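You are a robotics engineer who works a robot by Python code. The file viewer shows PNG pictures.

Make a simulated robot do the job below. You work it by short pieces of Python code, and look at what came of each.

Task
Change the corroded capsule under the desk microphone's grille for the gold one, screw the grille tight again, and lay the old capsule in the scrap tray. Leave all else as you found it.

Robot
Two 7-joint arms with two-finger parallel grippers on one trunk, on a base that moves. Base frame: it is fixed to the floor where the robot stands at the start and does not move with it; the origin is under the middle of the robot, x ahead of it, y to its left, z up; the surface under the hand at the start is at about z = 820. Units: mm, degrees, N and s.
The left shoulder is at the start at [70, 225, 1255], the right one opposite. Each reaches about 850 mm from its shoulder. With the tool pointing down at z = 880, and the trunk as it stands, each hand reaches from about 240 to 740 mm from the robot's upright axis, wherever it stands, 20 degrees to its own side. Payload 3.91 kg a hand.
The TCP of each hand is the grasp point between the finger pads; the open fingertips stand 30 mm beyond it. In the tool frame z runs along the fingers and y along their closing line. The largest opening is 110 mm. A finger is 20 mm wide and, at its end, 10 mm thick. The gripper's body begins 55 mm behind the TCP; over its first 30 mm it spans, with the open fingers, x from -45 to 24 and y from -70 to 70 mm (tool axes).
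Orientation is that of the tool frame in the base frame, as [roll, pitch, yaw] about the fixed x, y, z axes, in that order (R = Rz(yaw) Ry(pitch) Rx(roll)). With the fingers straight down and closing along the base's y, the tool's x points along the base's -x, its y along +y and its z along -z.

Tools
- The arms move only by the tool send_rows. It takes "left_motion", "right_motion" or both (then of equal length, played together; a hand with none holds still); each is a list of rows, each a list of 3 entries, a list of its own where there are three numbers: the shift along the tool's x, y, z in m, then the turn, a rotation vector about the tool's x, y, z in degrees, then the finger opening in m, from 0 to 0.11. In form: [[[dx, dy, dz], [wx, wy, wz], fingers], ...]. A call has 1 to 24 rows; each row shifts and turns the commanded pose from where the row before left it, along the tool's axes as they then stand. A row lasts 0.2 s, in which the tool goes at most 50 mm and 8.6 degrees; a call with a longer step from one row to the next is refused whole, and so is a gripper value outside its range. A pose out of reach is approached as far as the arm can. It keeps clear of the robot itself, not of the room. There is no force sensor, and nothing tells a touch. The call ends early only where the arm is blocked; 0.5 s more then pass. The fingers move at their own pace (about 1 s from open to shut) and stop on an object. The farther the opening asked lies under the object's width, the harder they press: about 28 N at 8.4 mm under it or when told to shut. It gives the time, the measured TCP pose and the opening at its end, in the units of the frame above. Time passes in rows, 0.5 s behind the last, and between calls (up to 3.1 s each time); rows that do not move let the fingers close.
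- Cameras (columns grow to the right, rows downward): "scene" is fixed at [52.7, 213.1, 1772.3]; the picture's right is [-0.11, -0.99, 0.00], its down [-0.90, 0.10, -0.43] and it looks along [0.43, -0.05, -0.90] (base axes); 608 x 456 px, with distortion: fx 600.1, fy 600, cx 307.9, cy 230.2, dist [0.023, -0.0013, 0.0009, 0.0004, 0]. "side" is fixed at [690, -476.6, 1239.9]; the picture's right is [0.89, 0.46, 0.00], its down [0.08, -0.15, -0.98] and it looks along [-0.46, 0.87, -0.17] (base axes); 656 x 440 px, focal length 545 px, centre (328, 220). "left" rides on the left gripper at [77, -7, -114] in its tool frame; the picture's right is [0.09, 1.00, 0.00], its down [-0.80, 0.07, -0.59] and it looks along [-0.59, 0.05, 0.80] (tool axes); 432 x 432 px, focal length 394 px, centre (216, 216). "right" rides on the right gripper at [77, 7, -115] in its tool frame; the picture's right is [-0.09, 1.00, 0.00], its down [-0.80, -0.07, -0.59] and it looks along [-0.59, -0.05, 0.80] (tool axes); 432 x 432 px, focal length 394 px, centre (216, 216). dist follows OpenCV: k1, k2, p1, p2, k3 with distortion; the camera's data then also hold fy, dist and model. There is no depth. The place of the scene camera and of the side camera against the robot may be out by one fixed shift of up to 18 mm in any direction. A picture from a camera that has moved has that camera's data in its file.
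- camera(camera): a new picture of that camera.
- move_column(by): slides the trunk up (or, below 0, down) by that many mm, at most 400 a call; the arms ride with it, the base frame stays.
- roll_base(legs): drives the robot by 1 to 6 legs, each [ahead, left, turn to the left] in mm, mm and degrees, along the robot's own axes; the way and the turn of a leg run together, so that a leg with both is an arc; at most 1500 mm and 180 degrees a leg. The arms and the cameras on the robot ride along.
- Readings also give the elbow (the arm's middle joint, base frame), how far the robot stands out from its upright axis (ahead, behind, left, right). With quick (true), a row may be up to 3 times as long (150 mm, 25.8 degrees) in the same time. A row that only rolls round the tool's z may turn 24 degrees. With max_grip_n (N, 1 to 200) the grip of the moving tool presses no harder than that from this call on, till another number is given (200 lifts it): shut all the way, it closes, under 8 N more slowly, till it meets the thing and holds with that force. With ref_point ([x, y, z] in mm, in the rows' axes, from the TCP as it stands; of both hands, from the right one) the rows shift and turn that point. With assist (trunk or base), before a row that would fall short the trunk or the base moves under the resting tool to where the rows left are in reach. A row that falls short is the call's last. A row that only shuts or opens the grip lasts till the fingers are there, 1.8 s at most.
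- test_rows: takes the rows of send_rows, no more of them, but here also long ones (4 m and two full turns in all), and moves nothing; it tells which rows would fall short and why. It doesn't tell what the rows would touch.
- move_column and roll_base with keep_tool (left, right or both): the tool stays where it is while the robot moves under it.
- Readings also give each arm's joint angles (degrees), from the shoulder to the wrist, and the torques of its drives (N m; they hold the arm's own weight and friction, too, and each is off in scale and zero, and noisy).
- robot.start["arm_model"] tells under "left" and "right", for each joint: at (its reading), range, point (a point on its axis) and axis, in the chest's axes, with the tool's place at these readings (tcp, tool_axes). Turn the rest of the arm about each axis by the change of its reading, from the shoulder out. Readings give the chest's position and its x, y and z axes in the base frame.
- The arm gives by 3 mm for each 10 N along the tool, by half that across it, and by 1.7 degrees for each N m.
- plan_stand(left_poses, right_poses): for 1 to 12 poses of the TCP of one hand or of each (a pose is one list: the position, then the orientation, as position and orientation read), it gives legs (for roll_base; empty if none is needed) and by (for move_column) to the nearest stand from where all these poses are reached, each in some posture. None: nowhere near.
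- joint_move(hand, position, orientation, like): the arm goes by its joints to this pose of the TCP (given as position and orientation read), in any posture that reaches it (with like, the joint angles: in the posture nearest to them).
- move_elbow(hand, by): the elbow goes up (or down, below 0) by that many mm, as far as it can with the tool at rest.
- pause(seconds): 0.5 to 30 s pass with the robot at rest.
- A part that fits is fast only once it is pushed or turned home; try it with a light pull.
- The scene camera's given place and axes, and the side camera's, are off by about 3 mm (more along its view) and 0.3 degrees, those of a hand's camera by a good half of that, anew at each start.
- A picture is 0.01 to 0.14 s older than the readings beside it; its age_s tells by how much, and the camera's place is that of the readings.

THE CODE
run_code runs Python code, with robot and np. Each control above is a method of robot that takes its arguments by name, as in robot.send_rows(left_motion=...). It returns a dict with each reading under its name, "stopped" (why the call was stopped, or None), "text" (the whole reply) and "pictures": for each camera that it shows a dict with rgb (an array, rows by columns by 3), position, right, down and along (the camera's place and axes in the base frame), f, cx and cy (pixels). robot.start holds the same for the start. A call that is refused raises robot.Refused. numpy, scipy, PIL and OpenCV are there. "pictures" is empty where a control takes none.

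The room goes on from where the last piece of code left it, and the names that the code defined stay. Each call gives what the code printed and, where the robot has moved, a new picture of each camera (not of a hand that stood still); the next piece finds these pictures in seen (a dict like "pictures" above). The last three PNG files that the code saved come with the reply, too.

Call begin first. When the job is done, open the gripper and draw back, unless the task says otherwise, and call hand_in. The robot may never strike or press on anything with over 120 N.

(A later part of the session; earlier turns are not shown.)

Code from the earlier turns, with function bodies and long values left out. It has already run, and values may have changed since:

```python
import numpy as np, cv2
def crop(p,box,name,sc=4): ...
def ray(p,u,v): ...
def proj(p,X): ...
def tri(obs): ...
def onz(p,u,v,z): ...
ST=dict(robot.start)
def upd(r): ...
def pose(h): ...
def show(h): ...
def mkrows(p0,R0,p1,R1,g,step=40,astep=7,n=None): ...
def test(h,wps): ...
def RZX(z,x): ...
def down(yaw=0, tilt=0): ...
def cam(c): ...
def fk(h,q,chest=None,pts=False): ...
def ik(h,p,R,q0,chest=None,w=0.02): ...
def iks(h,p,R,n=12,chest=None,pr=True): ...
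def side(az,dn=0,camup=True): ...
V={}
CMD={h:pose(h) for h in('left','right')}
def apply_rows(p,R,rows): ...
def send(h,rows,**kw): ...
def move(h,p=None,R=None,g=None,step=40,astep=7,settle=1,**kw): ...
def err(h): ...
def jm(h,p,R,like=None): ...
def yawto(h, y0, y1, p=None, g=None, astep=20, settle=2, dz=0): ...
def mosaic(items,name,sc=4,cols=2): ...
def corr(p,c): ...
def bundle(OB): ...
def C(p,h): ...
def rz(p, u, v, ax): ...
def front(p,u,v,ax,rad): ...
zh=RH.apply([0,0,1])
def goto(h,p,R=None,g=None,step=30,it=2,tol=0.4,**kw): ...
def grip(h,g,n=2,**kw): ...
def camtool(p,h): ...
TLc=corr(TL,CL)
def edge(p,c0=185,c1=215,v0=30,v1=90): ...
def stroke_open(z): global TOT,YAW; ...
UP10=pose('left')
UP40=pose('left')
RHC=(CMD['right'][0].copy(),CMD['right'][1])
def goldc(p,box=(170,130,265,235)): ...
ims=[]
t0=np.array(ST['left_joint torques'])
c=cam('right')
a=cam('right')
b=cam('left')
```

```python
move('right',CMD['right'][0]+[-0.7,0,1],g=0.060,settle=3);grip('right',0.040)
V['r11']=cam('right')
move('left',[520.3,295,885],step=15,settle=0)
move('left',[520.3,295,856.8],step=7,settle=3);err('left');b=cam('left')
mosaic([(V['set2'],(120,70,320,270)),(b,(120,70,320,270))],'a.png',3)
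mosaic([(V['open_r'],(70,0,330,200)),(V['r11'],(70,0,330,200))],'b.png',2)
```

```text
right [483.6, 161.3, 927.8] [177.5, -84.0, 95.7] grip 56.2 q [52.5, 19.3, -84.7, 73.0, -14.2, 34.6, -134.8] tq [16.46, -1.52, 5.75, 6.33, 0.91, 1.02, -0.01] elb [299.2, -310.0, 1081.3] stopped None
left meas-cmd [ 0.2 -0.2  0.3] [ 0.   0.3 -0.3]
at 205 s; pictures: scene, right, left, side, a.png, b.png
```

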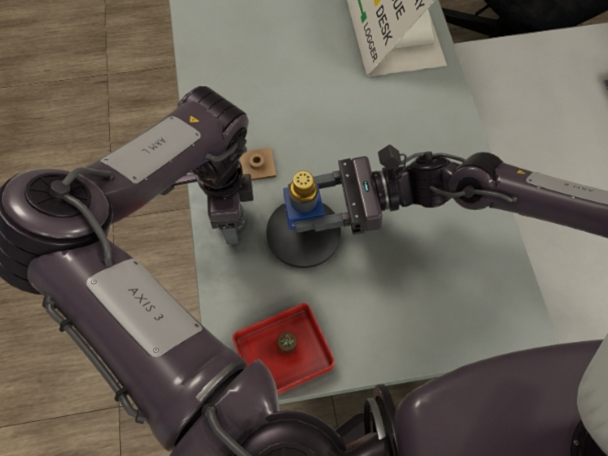

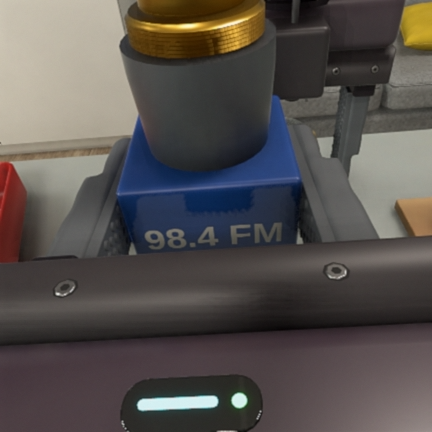

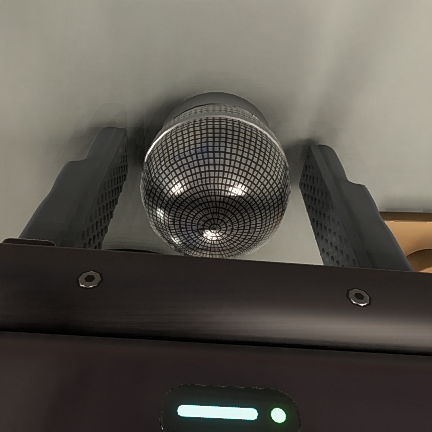

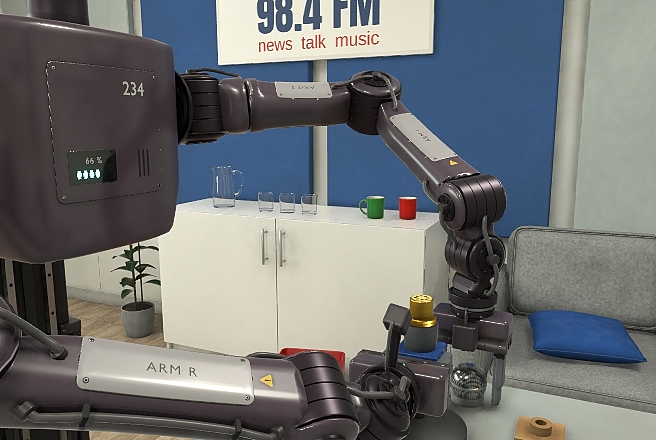

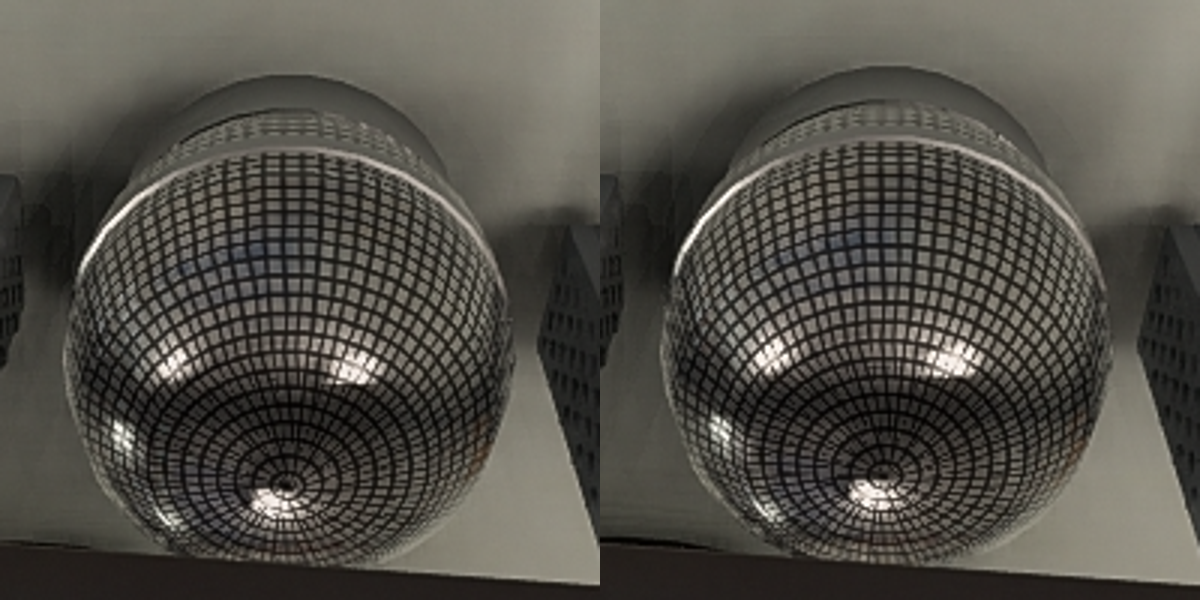

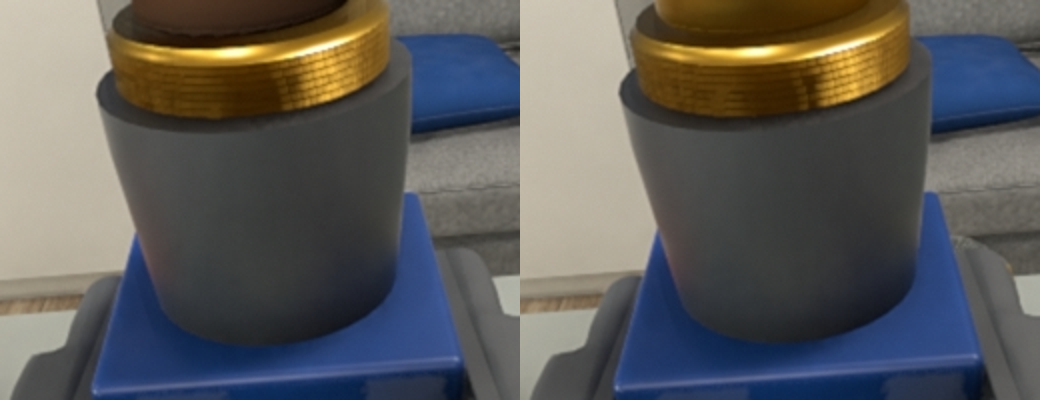

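```python
move('left',CMD['left'][0]+[-0.2,1.0,0],g=0.058,settle=3)
grip('left',0.035);a=cam('left')
move('left',CMD['left'][0]+[0,0,30],step=10,settle=0)
move('left',[520,295,1098],step=30,settle=0)
move('left',[483.2,172.4,1098],step=30,settle=0)
move('left',[483.2,172.4,1058],step=10,settle=3);err('left');show('left');print(UP40[0]);b=cam('left')
mosaic([(V['up40_l'],(130,20,310,270)),(b,(130,20,310,270))],'a.png',3)
crop(cam('side'),(385,230,460,345),'b.png',8)
```

```text
left [520.6, 294.9, 857.7] [-179.7, 0.2, 89.7] grip 52.7 q [96.2, 43.2, -126.0, 83.7, -58.8, 7.8, 41.1] tq [15.07, -0.88, 6.77, -0.63, -0.03, 0.04, 0.01] elb [299.1, 416.8, 1265.7] stopped None
left meas-cmd [-0.3  0.7  1. ] [-0.1  0.3 -0.2]
left [482.9, 173.1, 1059.0] [-179.7, 0.1, 89.8] grip 52.7 q [126.4, 34.0, -125.0, 104.6, -70.1, 25.4, 65.7] tq [13.38, -1.95, 7.1, -3.44, -0.04, 0.06, 0.02] elb [284.6, 377.2, 1398.4] stopped None
[ 482.4  173.  1058.7]
at 213 s; pictures: scene, left, side, a.png, b.png
```

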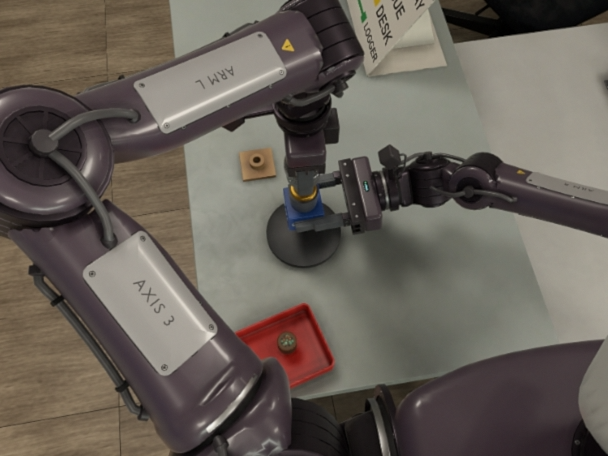

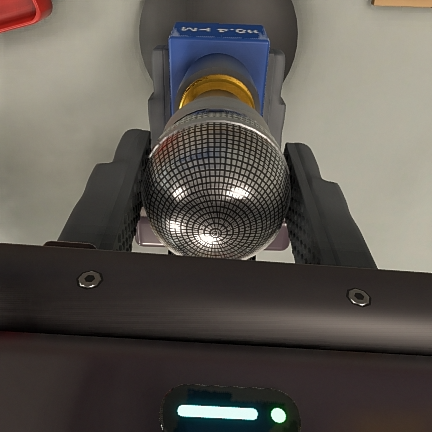

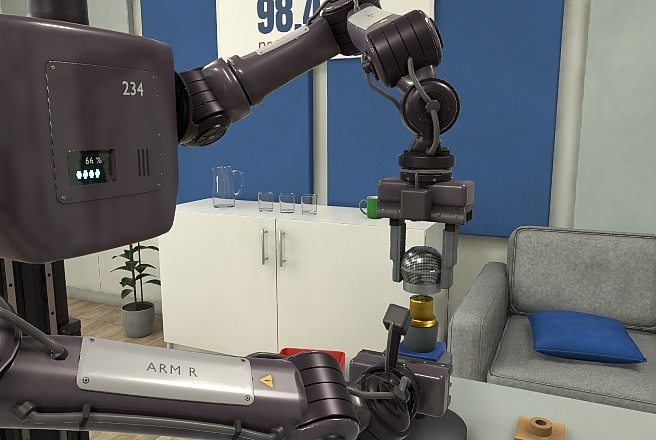

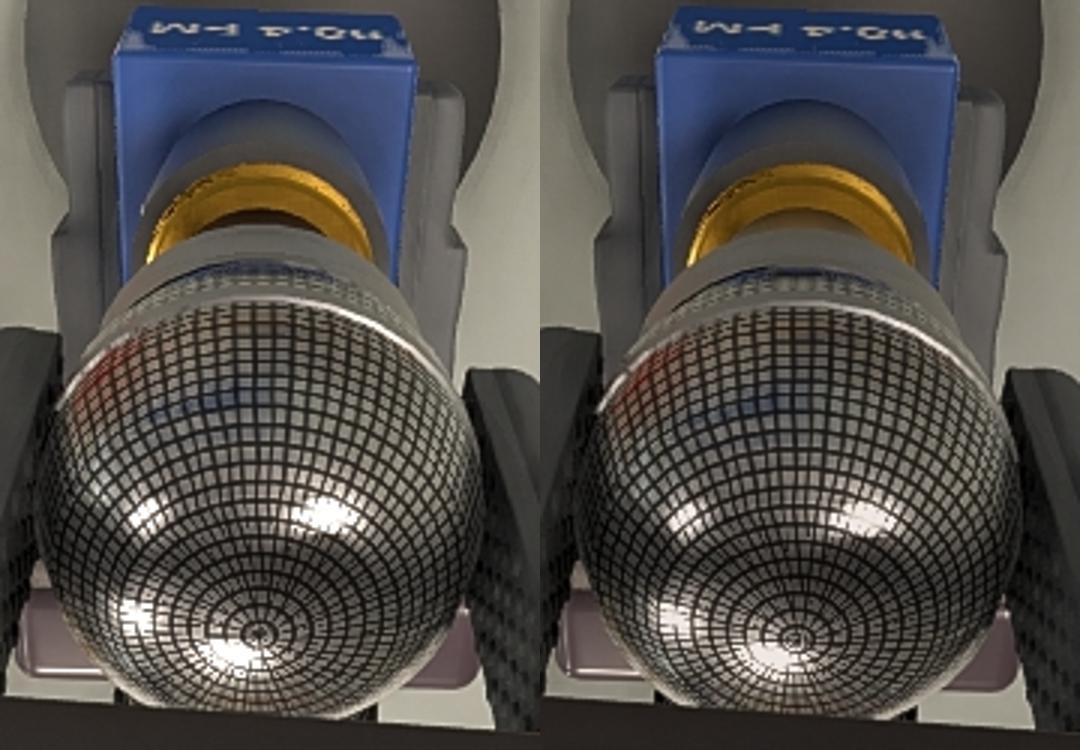

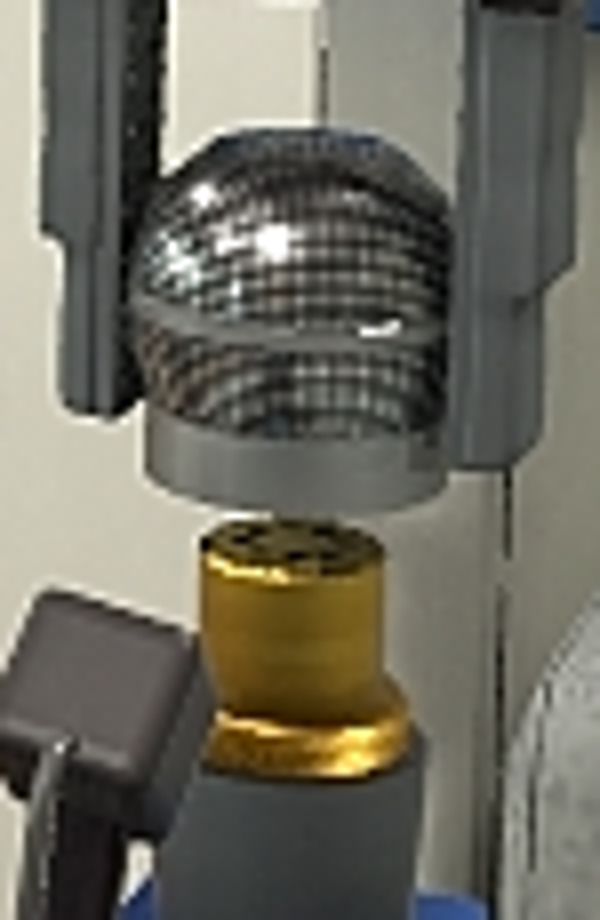

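```python
move('left',[483.2,172.4,1027.6],step=5,settle=3);err('left');show('left');print(UP10[0]);a=cam('left');b=cam('right')
mosaic([(V['up10_l'],(130,20,310,200)),(a,(130,20,310,200))],'a.png',3)
mosaic([(V['up10_r'],(70,0,330,80)),(b,(70,0,330,80))],'b.png',4,1)
```

```text
left meas-cmd [ 0.8 -0.3  1. ] [-0.1  0.3 -0.2]
left [484.0, 172.1, 1028.6] [-179.7, 0.1, 89.8] grip 52.7 q [123.3, 33.5, -126.7, 104.7, -66.8, 22.3, 66.7] tq [14.24, -1.35, 7.34, -3.41, -0.07, -0.01, 0.01] elb [292.3, 376.9, 1387.1] stopped None
[ 482.8  173.2 1028.4]
at 215 s; pictures: scene, left, side, a.png, b.png
```

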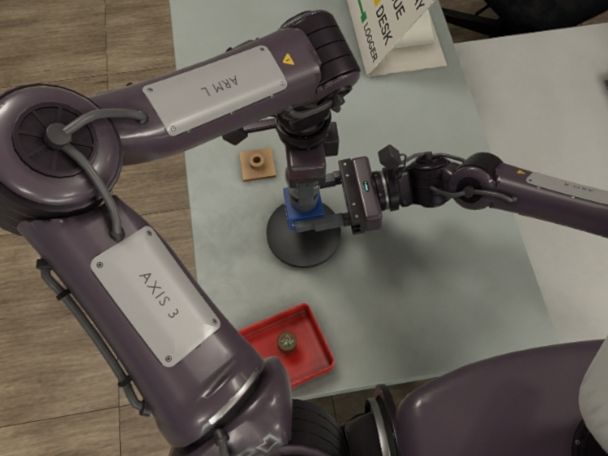

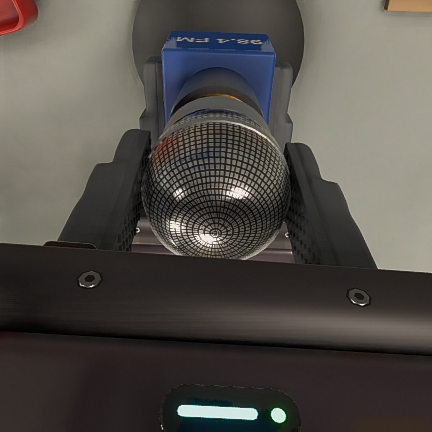

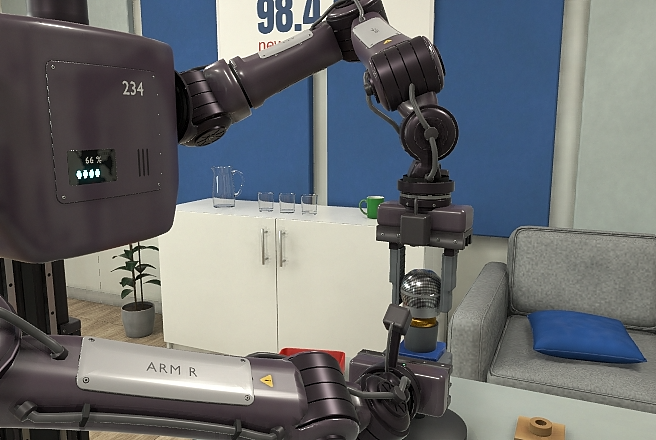

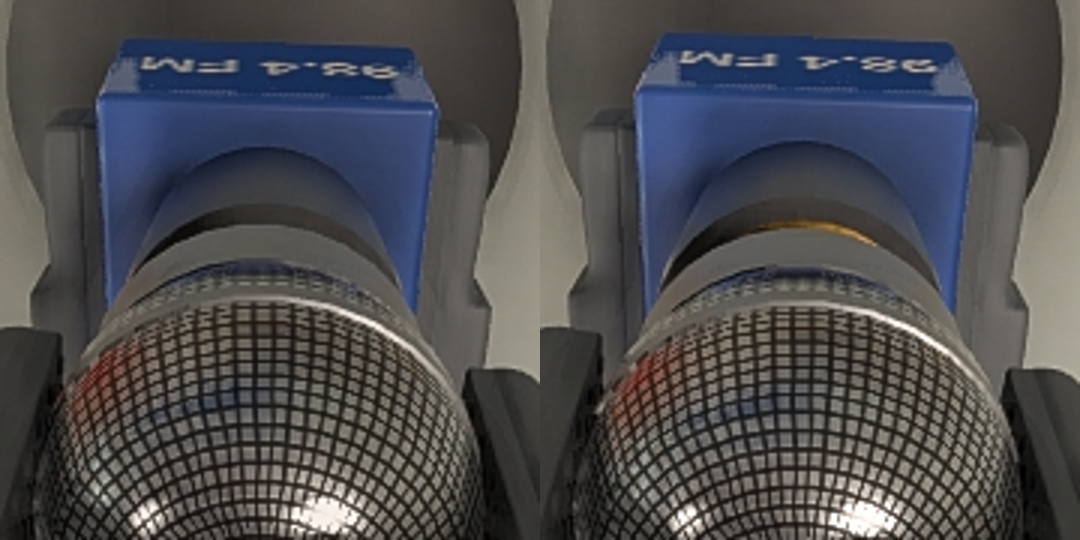

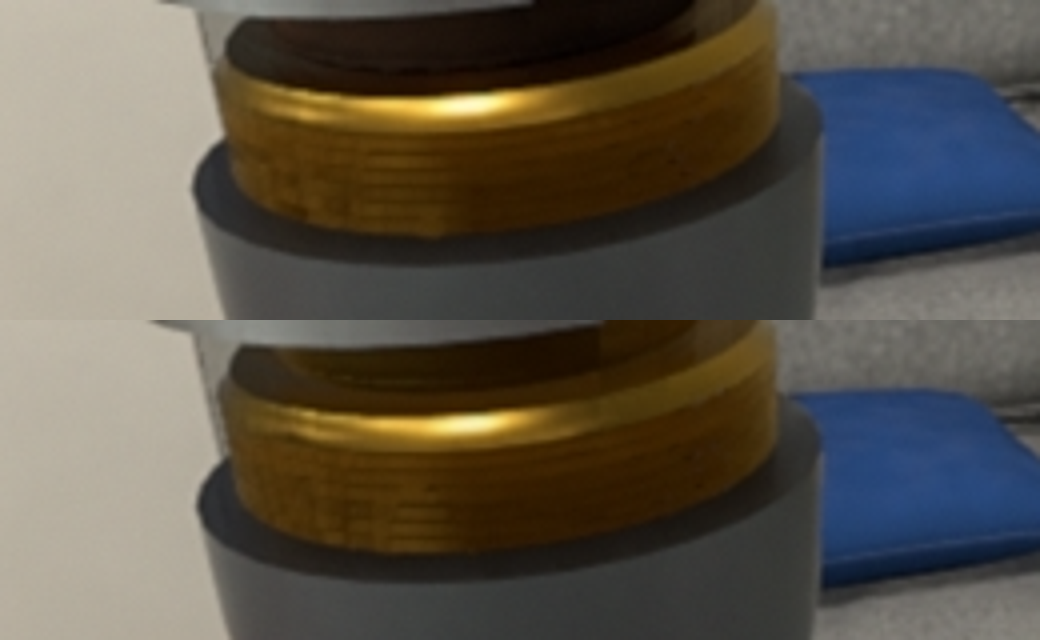

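```python
move('left',CMD['left'][0]+[-0.2,1.1,0],settle=1)
ims=[]
t0=np.array(ST['left_joint torques'])
for dz in(-3,-3,-2,-1.5,-1.5,-1):
    move('left',CMD['left'][0]+[0,0,dz],step=1,settle=1);t=np.array(ST['left_joint torques']);p=cam('right')
    print(CMD['left'][0].round(1),ST['left_position'],t,edge(p,v0=5,v1=62));ims.append((p,(70,0,330,80)))
    if (t0[0]-t[0])+(t0[2]-t[2])>2.5:break
mosaic(ims+[(V['up4_r'],(70,0,330,80)),(V['free_r'],(70,0,330,80))],'a.png',2,2)
```

```text
[ 483.   173.5 1024.6] [483.1, 172.4, 1025.0] [ 1.389e+01 -1.420e+00  7.330e+00 -2.530e+00  1.000e-02 -9.000e-02
  7.000e-02] 18.3
[ 483.   173.5 1021.6] [483.4, 174.3, 1022.3] [ 1.387e+01 -1.480e+00  7.270e+00 -2.520e+00  1.000e-02 -1.500e-01
  5.000e-02] 29.8
[ 483.   173.5 1019.6] [484.6, 174.0, 1019.8] [14.62 -1.24  7.62 -2.7  -0.07 -0.04  0.03] 40.92
[ 483.   173.5 1018.1] [483.3, 173.7, 1017.7] [13.98 -1.87  6.97 -3.21 -0.05 -0.09 -0.03] 48.58
[ 483.   173.5 1016.6] [482.8, 172.6, 1016.7] [ 1.297e+01 -1.480e+00  5.950e+00 -3.410e+00 -2.100e-01 -4.900e-01
 -1.000e-02] 53.61
at 219 s; pictures: scene, left, side, a.png
```

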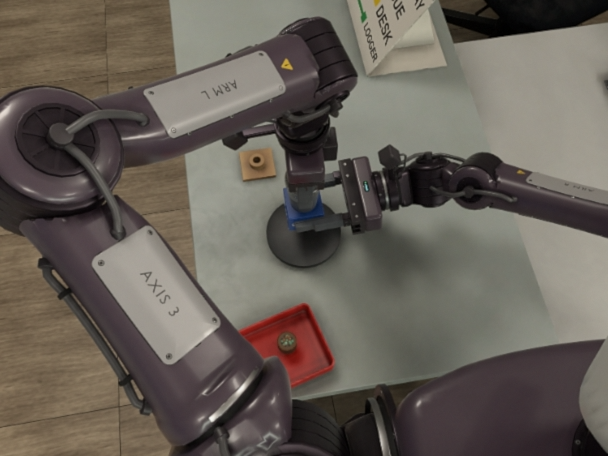

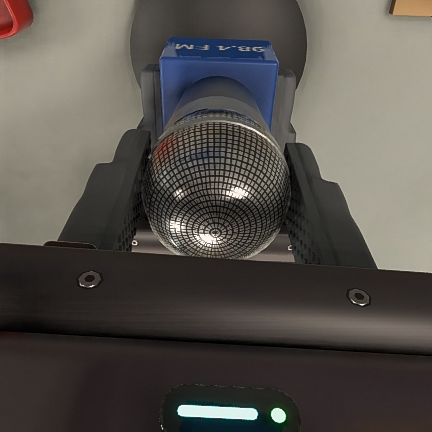

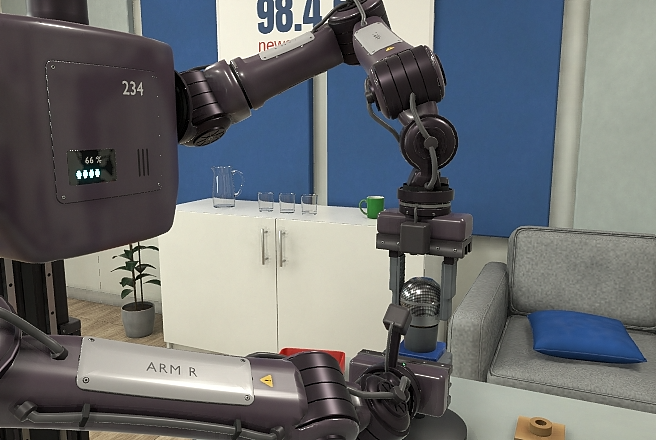

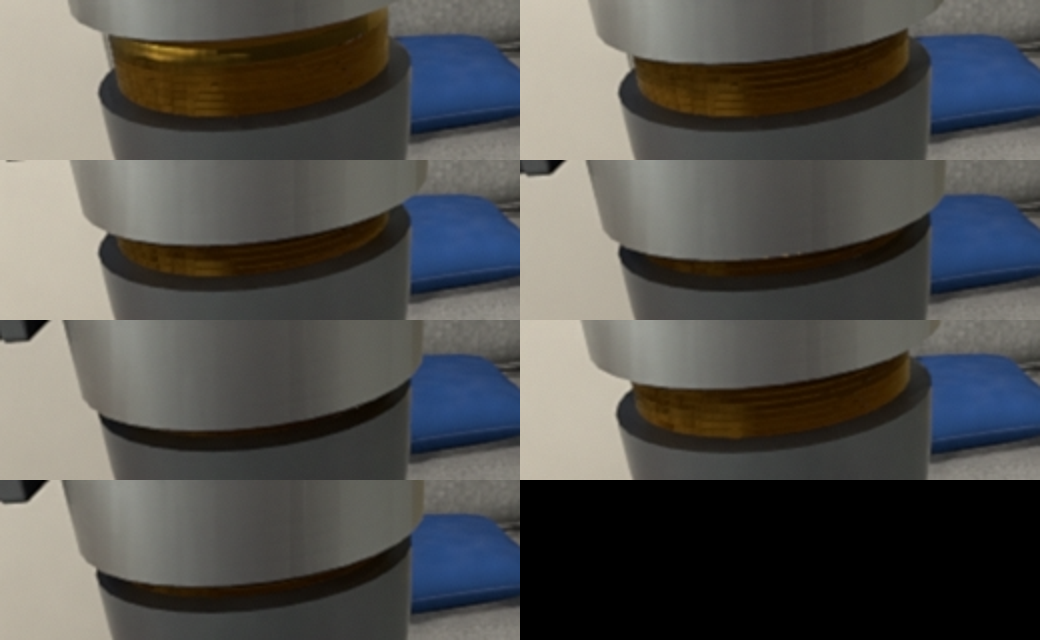

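```python
np.set_printoptions(suppress=True)
move('left',CMD['left'][0]+[0,-0.4,-0.4],settle=0)
YAW=-90;IN=0
for i in range(7):
    yawto('left',0,-30,astep=10,settle=0,dz=-0.083);YAW-=30;IN+=30
    p=cam('right');print(IN,YAW,'edge',edge(p,v0=45,v1=70),ST['left_position'],ST['left_joint torques'])
crop(p,(70,0,330,140),'a.png',3)
```

```text
30 -120 edge 53.86 [483.0, 172.4, 1016.6] [13.6, -1.76, 6.77, -2.5, 0.29, -0.22, -0.03]
60 -150 edge 54.41 [483.2, 172.2, 1016.5] [12.91, -1.6, 6.28, -1.79, 0.09, 0.17, 0.01]
90 -180 edge 54.63 [484.4, 171.9, 1017.6] [13.38, -0.95, 5.72, -1.93, -0.56, 0.2, 0.0]
120 -210 edge 54.87 [484.3, 171.6, 1017.5] [12.83, -1.41, 5.29, -1.98, -0.57, 0.08, 0.0]
150 -240 edge 55.34 [484.0, 171.4, 1017.5] [13.6, -1.57, 6.03, -2.18, -0.6, 0.28, -0.03]
180 -270 edge 55.62 [483.7, 172.7, 1017.0] [14.25, -1.06, 5.34, -3.47, -0.87, -0.4, -0.03]
210 -300 edge 55.91 [483.5, 172.8, 1016.9] [14.42, -1.35, 6.39, -2.93, -0.37, -0.23, 0.0]
at 226 s; pictures: scene, left, side, a.png
```

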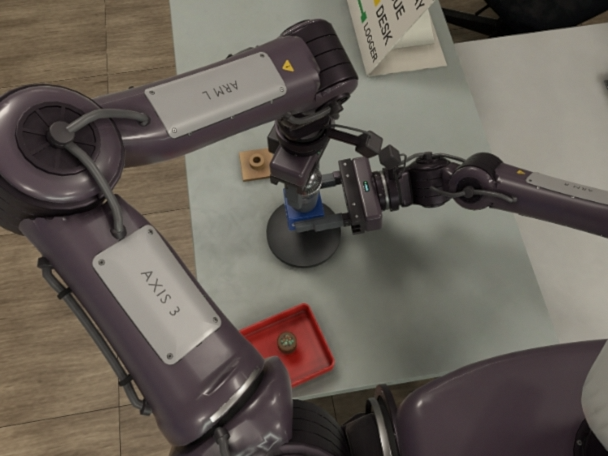

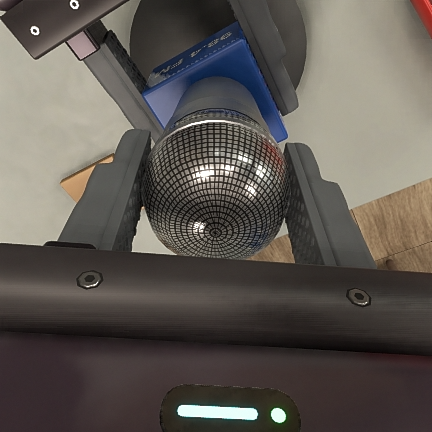

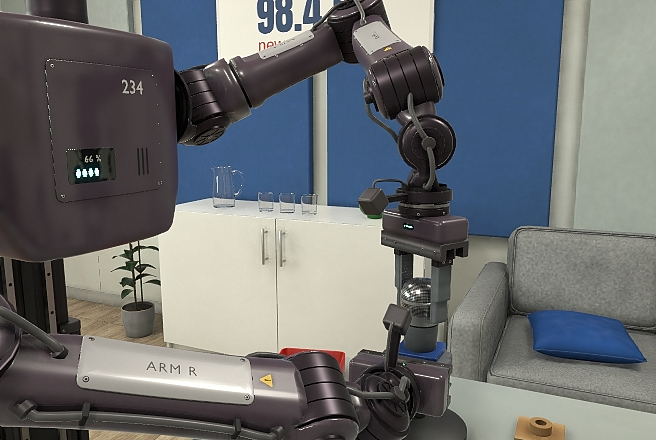

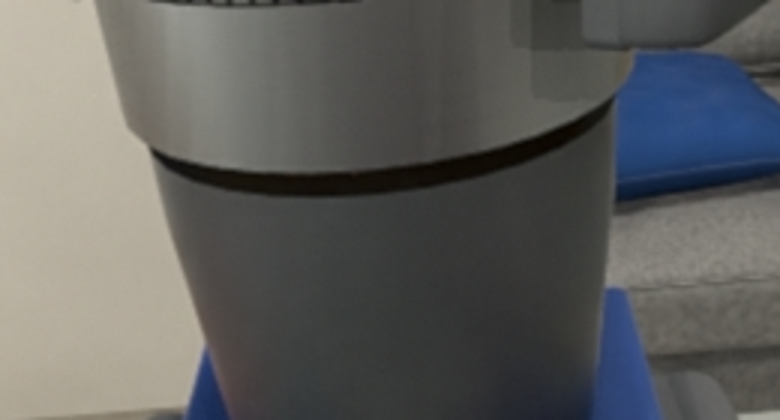

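```python
def stroke_close(z,n=5,stepd=60):
    global YAW,IN
    grip('left',0.068,n=1)
    yawto('left',YAW,0,astep=20);YAW=0
    move('left',[483.2,172.6,z],down(0),settle=2)
    grip('left',0.058,n=0);grip('left',0.035)
    for i in range(n):
        yawto('left',0,-stepd,astep=10,settle=0,dz=-stepd/360);YAW-=stepd;IN+=stepd
        p=cam('right');print(IN,YAW,'edge',edge(p,v0=54,v1=72),ST['left_position'],ST['left_joint torques'])
        if abs(ST['left_joint torques'][6])>0.2:return False
    crop(p,(70,0,330,140),'a.png',3);return True
if stroke_close(1016): stroke_close(1015.2)
```

```text
left [483.1, 174.2, 1018.5] [-179.8, 0.0, -120.3] grip 67.8 q [122.4, 33.6, -127.9, 105.1, -65.0, 20.6, -143.1] tq [14.35, -1.4, 7.24, -2.9, 0.03, 0.03, 0.06] elb [296.2, 378.2, 1383.6] stopped None
left [483.4, 173.2, 1018.7] [-179.9, -0.1, 179.8] grip 57.8 q [112.9, 37.6, -114.8, 103.0, -75.7, 15.1, 153.2] tq [14.42, -0.69, 8.24, -1.97, -0.03, 0.0, 0.03] elb [301.3, 394.7, 1344.4] stopped None
left [483.9, 172.9, 1018.9] [-179.7, -0.2, 179.8] grip 52.4 q [112.9, 37.6, -114.8, 102.9, -75.7, 15.2, 153.1] tq [14.31, -0.91, 7.74, -2.16, -0.25, -0.07, 0.02] elb [299.2, 392.0, 1343.2] stopped None
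270 -60 edge 56.85 [483.6, 171.0, 1016.4] [14.17, -1.35, 6.54, -2.09, -0.81, 0.05, 0.03]
330 -120 edge 57.48 [482.1, 171.5, 1017.4] [15.42, -0.89, 6.9, -3.66, -0.37, -0.3, -0.02]
390 -180 edge 57.63 [482.4, 171.6, 1018.8] [15.94, -0.61, 7.07, -4.28, -0.13, -0.89, -0.02]
450 -240 edge 58.71 [483.4, 172.2, 1016.2] [15.92, -1.7, 8.23, -4.51, 0.36, -0.5, -0.02]
510 -300 edge 59.51 [482.7, 173.1, 1016.0] [16.01, -1.48, 8.13, -3.88, 0.22, -0.36, -0.03]
left [484.0, 172.4, 1016.5] [180.0, 0.2, -120.4] grip 67.5 q [122.8, 33.0, -128.3, 104.9, -64.8, 21.0, -142.8] tq [13.45, -1.55, 7.0, -3.01, -0.02, 0.02, 0.02] elb [296.3, 377.5, 1383.1] stopped None
left [483.7, 172.5, 1017.1] [-179.8, -0.3, 179.9] grip 57.7 q [112.8, 37.6, -114.9, 102.8, -75.6, 15.2, 153.1] tq [13.96, -1.88, 8.06, -2.41, -0.04, 0.02, 0.0] elb [303.4, 393.3, 1344.2] stopped None
left [483.6, 173.3, 1016.9] [-179.7, 0.1, 179.9] grip 52.5 q [112.8, 37.8, -114.8, 103.1, -75.4, 14.9, 153.3] tq [14.24, -0.65, 7.66, -2.29, -0.33, -0.26, 0.06] elb [302.8, 393.9, 1345.6] stopped None
570 -60 edge 60.16 [483.3, 171.5, 1018.4] [14.24, -1.29, 6.34, -2.08, -0.78, 0.02, -0.05]
630 -120 edge 60.62 [482.3, 172.2, 1016.7] [14.94, -0.55, 6.7, -3.34, -0.39, -0.54, -0.03]
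690 -180 edge 61.45 [482.0, 172.7, 1016.5] [15.03, -1.33, 7.02, -4.55, -0.12, -0.69, -0.03]
750 -240 edge 61.74 [482.7, 173.2, 1016.6] [16.06, -1.58, 7.99, -4.52, 0.23, -0.63, -0.04]
810 -300 edge 62.26 [484.0, 171.7, 1016.6] [16.0, -1.59, 7.94, -3.92, 0.15, -0.18, -0.05]
at 256 s; pictures: scene, side, a.png
```

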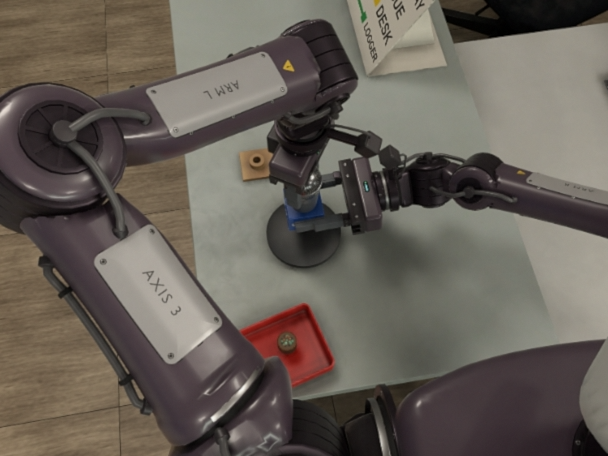

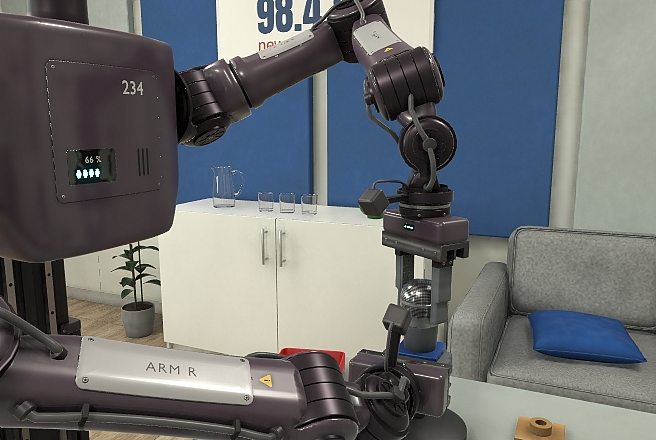

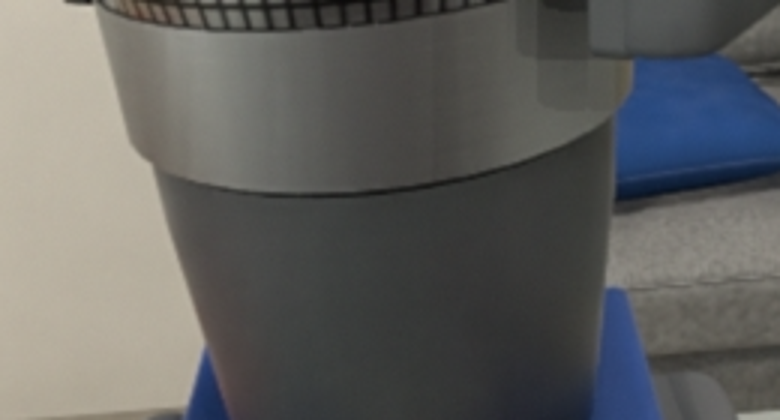

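```python
ok=stroke_close(1013,n=3)
if ok:
    stroke_close(1012.5,n=1,stepd=30)
    for i in range(16):
        yawto('left',0,-8,astep=4,settle=0,dz=-0.02);YAW-=8;IN+=8
        t=ST['left_joint torques'][6];print(IN,YAW,ST['left_orientation'][2],'edge',edge(cam('right'),v0=57,v1=72),t)
        if abs(t)>0.27:break
V['T0']=cam('left')
```

```text
left [483.4, 173.8, 1017.5] [-180.0, 0.0, -120.3] grip 67.7 q [122.8, 33.0, -128.3, 104.9, -64.8, 21.1, -142.9] tq [13.43, -1.84, 7.0, -2.81, 0.0, 0.02, 0.01] elb [295.2, 376.6, 1386.3] stopped None
left [484.1, 173.5, 1016.4] [-179.8, -0.1, 179.9] grip 57.3 q [113.2, 37.3, -115.7, 102.8, -74.9, 15.4, 153.2] tq [14.22, -1.19, 8.14, -2.03, -0.03, -0.02, 0.01] elb [303.9, 391.0, 1346.0] stopped None
left [483.4, 173.3, 1016.5] [-179.8, -0.3, 179.8] grip 52.6 q [113.2, 37.3, -115.6, 102.9, -75.0, 15.4, 153.3] tq [14.02, -1.22, 7.99, -2.02, -0.13, -0.04, 0.01] elb [302.7, 393.0, 1345.8] stopped None
870 -60 edge 63.16 [483.7, 171.3, 1016.7] [14.83, -1.1, 7.21, -3.2, -0.3, -0.28, 0.03]
930 -120 edge 64.13 [481.8, 172.4, 1016.3] [14.72, -0.96, 6.45, -3.94, -0.43, -0.33, -0.04]
990 -180 edge 64.6 [481.6, 172.8, 1016.1] [15.02, -0.51, 6.85, -4.16, 0.07, -0.99, -0.02]
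left [483.9, 172.1, 1014.8] [-179.9, 0.1, -0.2] grip 67.4 q [122.2, 33.2, -127.7, 104.6, -65.4, 20.9, -23.3] tq [14.11, -0.94, 7.36, -2.84, -0.03, 0.0, 0.08] elb [296.4, 375.3, 1382.8] stopped None
left [484.5, 172.4, 1016.0] [-179.7, -0.2, 179.9] grip 57.3 q [113.5, 37.2, -116.1, 103.0, -74.6, 15.5, 153.6] tq [14.01, -1.14, 7.75, -1.75, 0.0, -0.01, 0.02] elb [301.8, 391.7, 1344.8] stopped None
left [484.5, 172.3, 1016.0] [-179.8, -0.3, 179.9] grip 52.4 q [113.5, 37.3, -116.1, 102.9, -74.6, 15.6, 153.4] tq [14.86, -0.2, 7.62, -2.88, -0.34, -0.44, 0.05] elb [301.6, 393.0, 1346.9] stopped None
1020 -30 edge 65.18 [483.3, 172.1, 1016.5] [14.94, -1.47, 6.98, -3.34, -0.41, -0.34, -0.02]
1028 -38 141.8 edge 65.26 -0.07
1036 -46 133.9 edge 65.31 -0.04
1044 -54 125.8 edge 65.29 -0.02
1052 -62 117.9 edge 65.45 -0.02
1060 -70 110.4 edge 65.5 -0.09
1068 -78 102.3 edge 65.58 -0.13
1076 -86 94.4 edge 65.6 -0.25
1084 -94 86.4 edge 65.71 -0.22
1092 -102 78.3 edge 65.71 -0.2
1100 -110 71.0 edge 65.74 -0.59
at 282 s; pictures: scene, left, side, a.png
```

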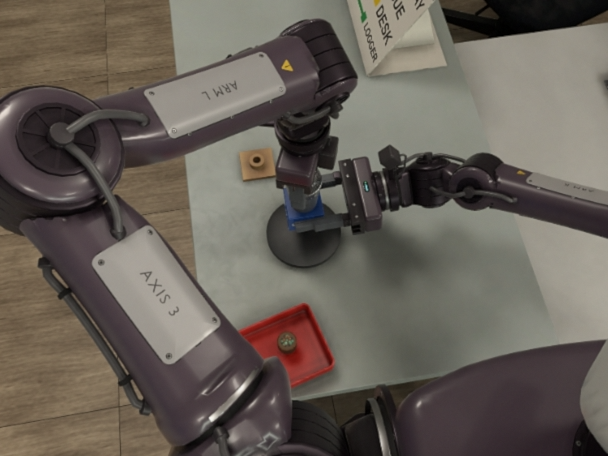

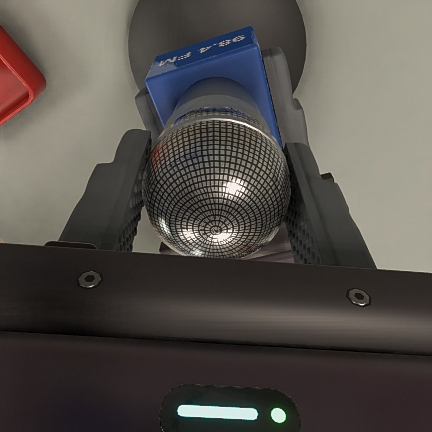

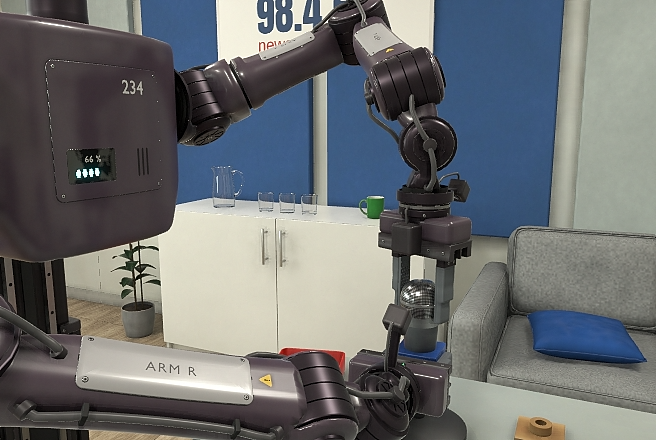

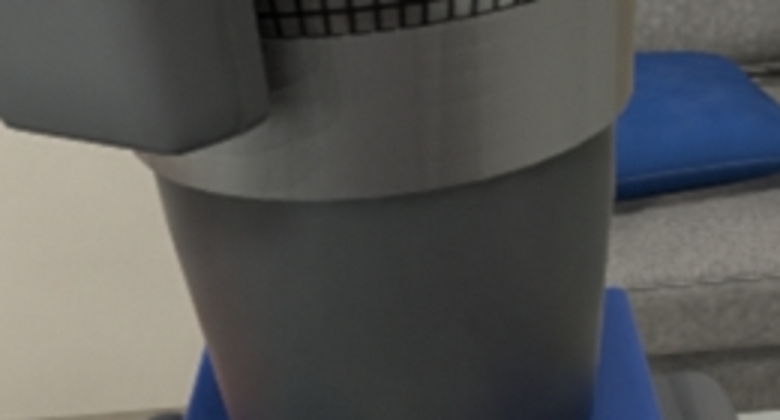

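```python
upd(robot.pause(seconds=0.5));print(ST['left_joint torques'][6],ST['left_joint angles'][6],ST['left_orientation'])
yawto('left',0,-1,settle=2);print(ST['left_joint torques'][6],ST['left_joint angles'][6],ST['left_orientation'])
V['T1']=cam('left');r1=cam('right')
yawto('left',0,1.6,settle=2);print(ST['left_joint torques'][6],ST['left_joint angles'][6],ST['left_orientation'])
mosaic([(V['T0'],(120,10,320,270)),(V['T1'],(120,10,320,270))],'a.png',3)
mosaic([(V['r7'],(70,0,330,120)),(r1,(70,0,330,120))],'b.png',3,1)
```

```text
-0.56 47.9 [-180.0, 0.2, 71.0]
-0.55 47.0 [180.0, 0.3, 69.8]
0.13 47.1 [-179.9, 0.3, 70.1]
at 284 s; pictures: scene, side, a.png, b.png
```

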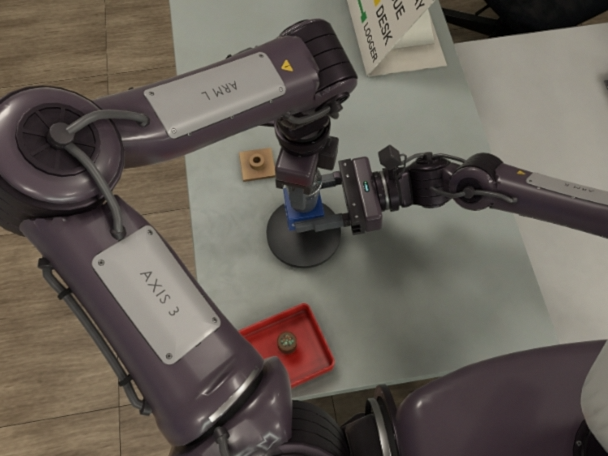

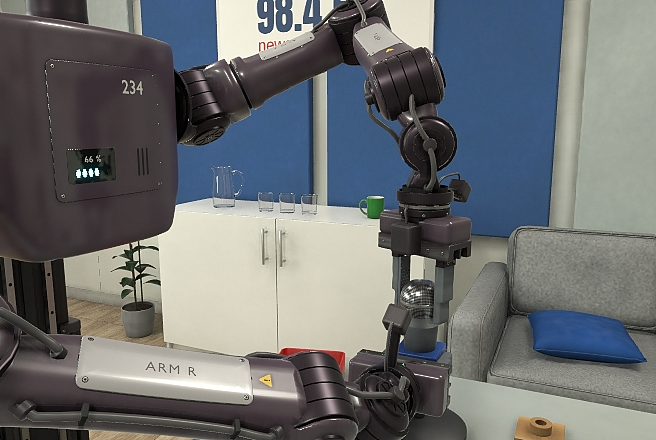

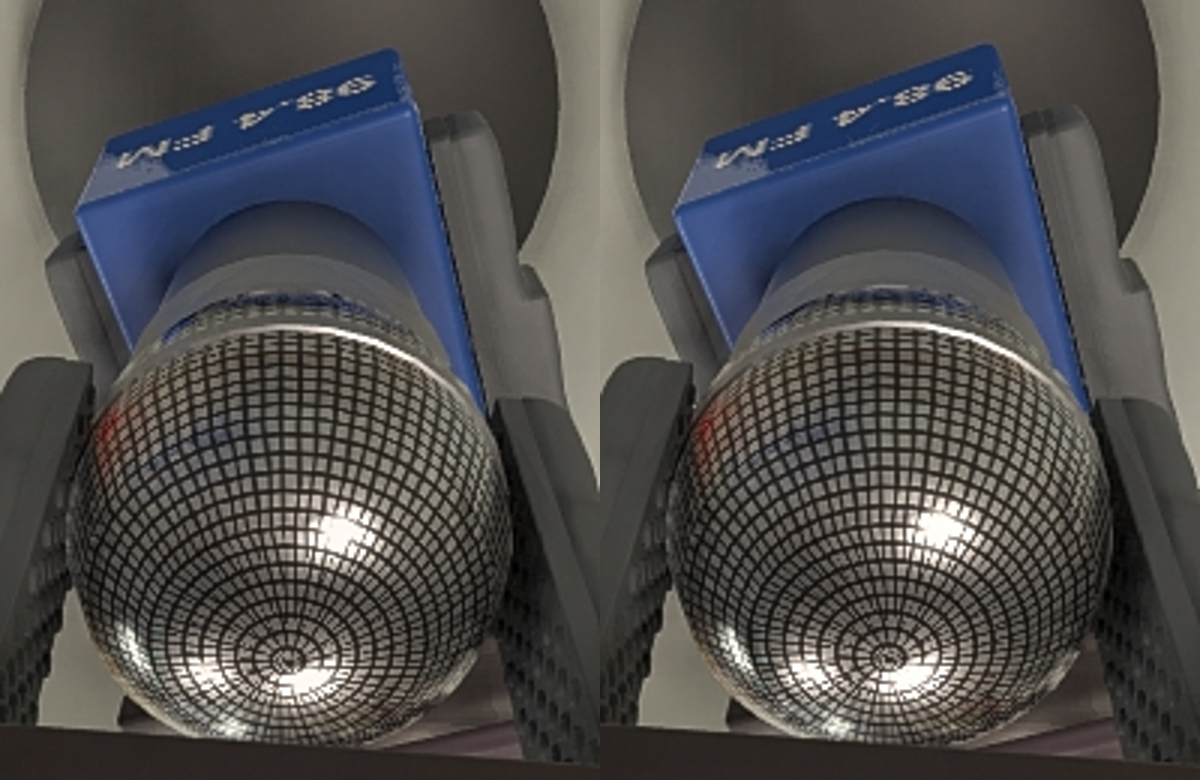

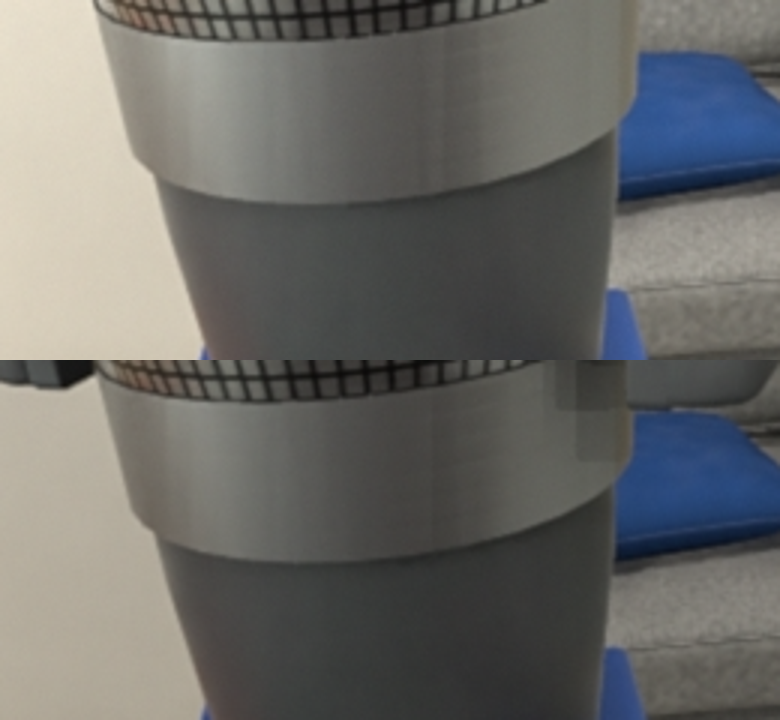

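```python
from scipy.ndimage import map_coordinates
from scipy.optimize import minimize
def unwrap(p,c,lat=(35,75),lon=(-60,60)):
    la=np.radians(np.arange(lat[0],lat[1],0.5))[:,None];lo=np.radians(np.arange(lon[0],lon[1],0.25))[None,:]
    X=np.stack([c[0]+26*np.sin(la)*np.cos(lo),c[1]+26*np.sin(la)*np.sin(lo),c[2]-26*np.cos(la)+0*lo],-1)
    uv=proj(TLc,X.reshape(-1,3)).reshape(X.shape[:2]+(2,))
    g=np.asarray(p['rgb']).astype(float).mean(2);g=g/(cv2.GaussianBlur(g,(0,0),3)+5)
    return map_coordinates(g,[uv[...,1]-.5,uv[...,0]-.5],order=1)
def relrot(pa,pb):
    c0=np.array([0,-0.4,9.5]);A=unwrap(pa,c0);A=A-A.mean()
    def f(x):
        B=unwrap(pb,c0+[x[0],x[1],0],lon=(-60+x[2],60+x[2]-1e-6));B=B[:,:A.shape[1]]
        B=B-B.mean();return -(A*B).sum()/np.sqrt((A*A).sum()*(B*B).sum())
    best=min((minimize(f,[a,0,r],method='Nelder-Mead',options={'initial_simplex':np.array([a,0,r])+np.r_[np.zeros((1,3)),np.diag([.2,.2,.5])],'xatol':.02,'fatol':1e-4}) for a in(0,0.4) for r in(-2,0,2)),key=lambda r:r.fun)
    return best.x.round(2),round(-best.fun,3)
print('T0->T1',relrot(V['T0'],V['T1']))
print('g1->g2 (known no slip?)',relrot(V['g1'],V['g2']))
```

```text
T0->T1 (array([ 0.42, -0.  , -1.01]), np.float64(0.944))
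g1->g2 (known no slip?) (array([ 0.,  0., -0.]), np.float64(0.94))
at 284 s; pictures: none, as the robot has not moved
```

```python
yawto('left',0,-2,settle=2);print(ST['left_joint torques'][6],ST['left_joint angles'][6])
yawto('left',0,0.4,settle=1);print(ST['left_joint torques'][6],ST['left_joint angles'][6])
grip('left',0.075,n=2)
move('left',CMD['left'][0]+[0,0,90],step=15,settle=1)
r2=cam('right');print(edge(r2,v0=57,v1=72))
move('left',[490,290,1130],down(-90),g=0.11,step=30,settle=1)
grip('right',0.095,n=2)
move('right',CMD['right'][0]-100*zh+[0,0,8],step=20,settle=0)
move('right',[490,-20,1010],side(90,0),g=0.11,step=30,settle=3)
a=cam('right')
mosaic([(V['r4'],(130,0,290,250)),(a,(130,0,290,250))],'a.png',4)
```

```text
-0.48 46.5
-0.49 46.5
left [484.4, 172.7, 1016.6] [-179.9, 0.1, 69.0] grip 75.3 q [121.7, 33.4, -127.2, 104.7, -65.7, 20.4, 46.1] tq [14.03, -1.84, 7.13, -2.84, -0.05, -0.07, 0.02] elb [295.5, 375.4, 1380.4] stopped None
65.62
right [482.1, 161.5, 928.5] [-179.8, -84.0, 92.9] grip 95.0 q [52.3, 19.3, -84.6, 73.0, -14.2, 34.4, -134.6] tq [17.43, -0.59, 6.42, 5.0, 1.31, 0.68, 0.01] elb [301.9, -304.8, 1080.6] stopped None
at 295 s; pictures: scene, right, left, side, a.png
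```

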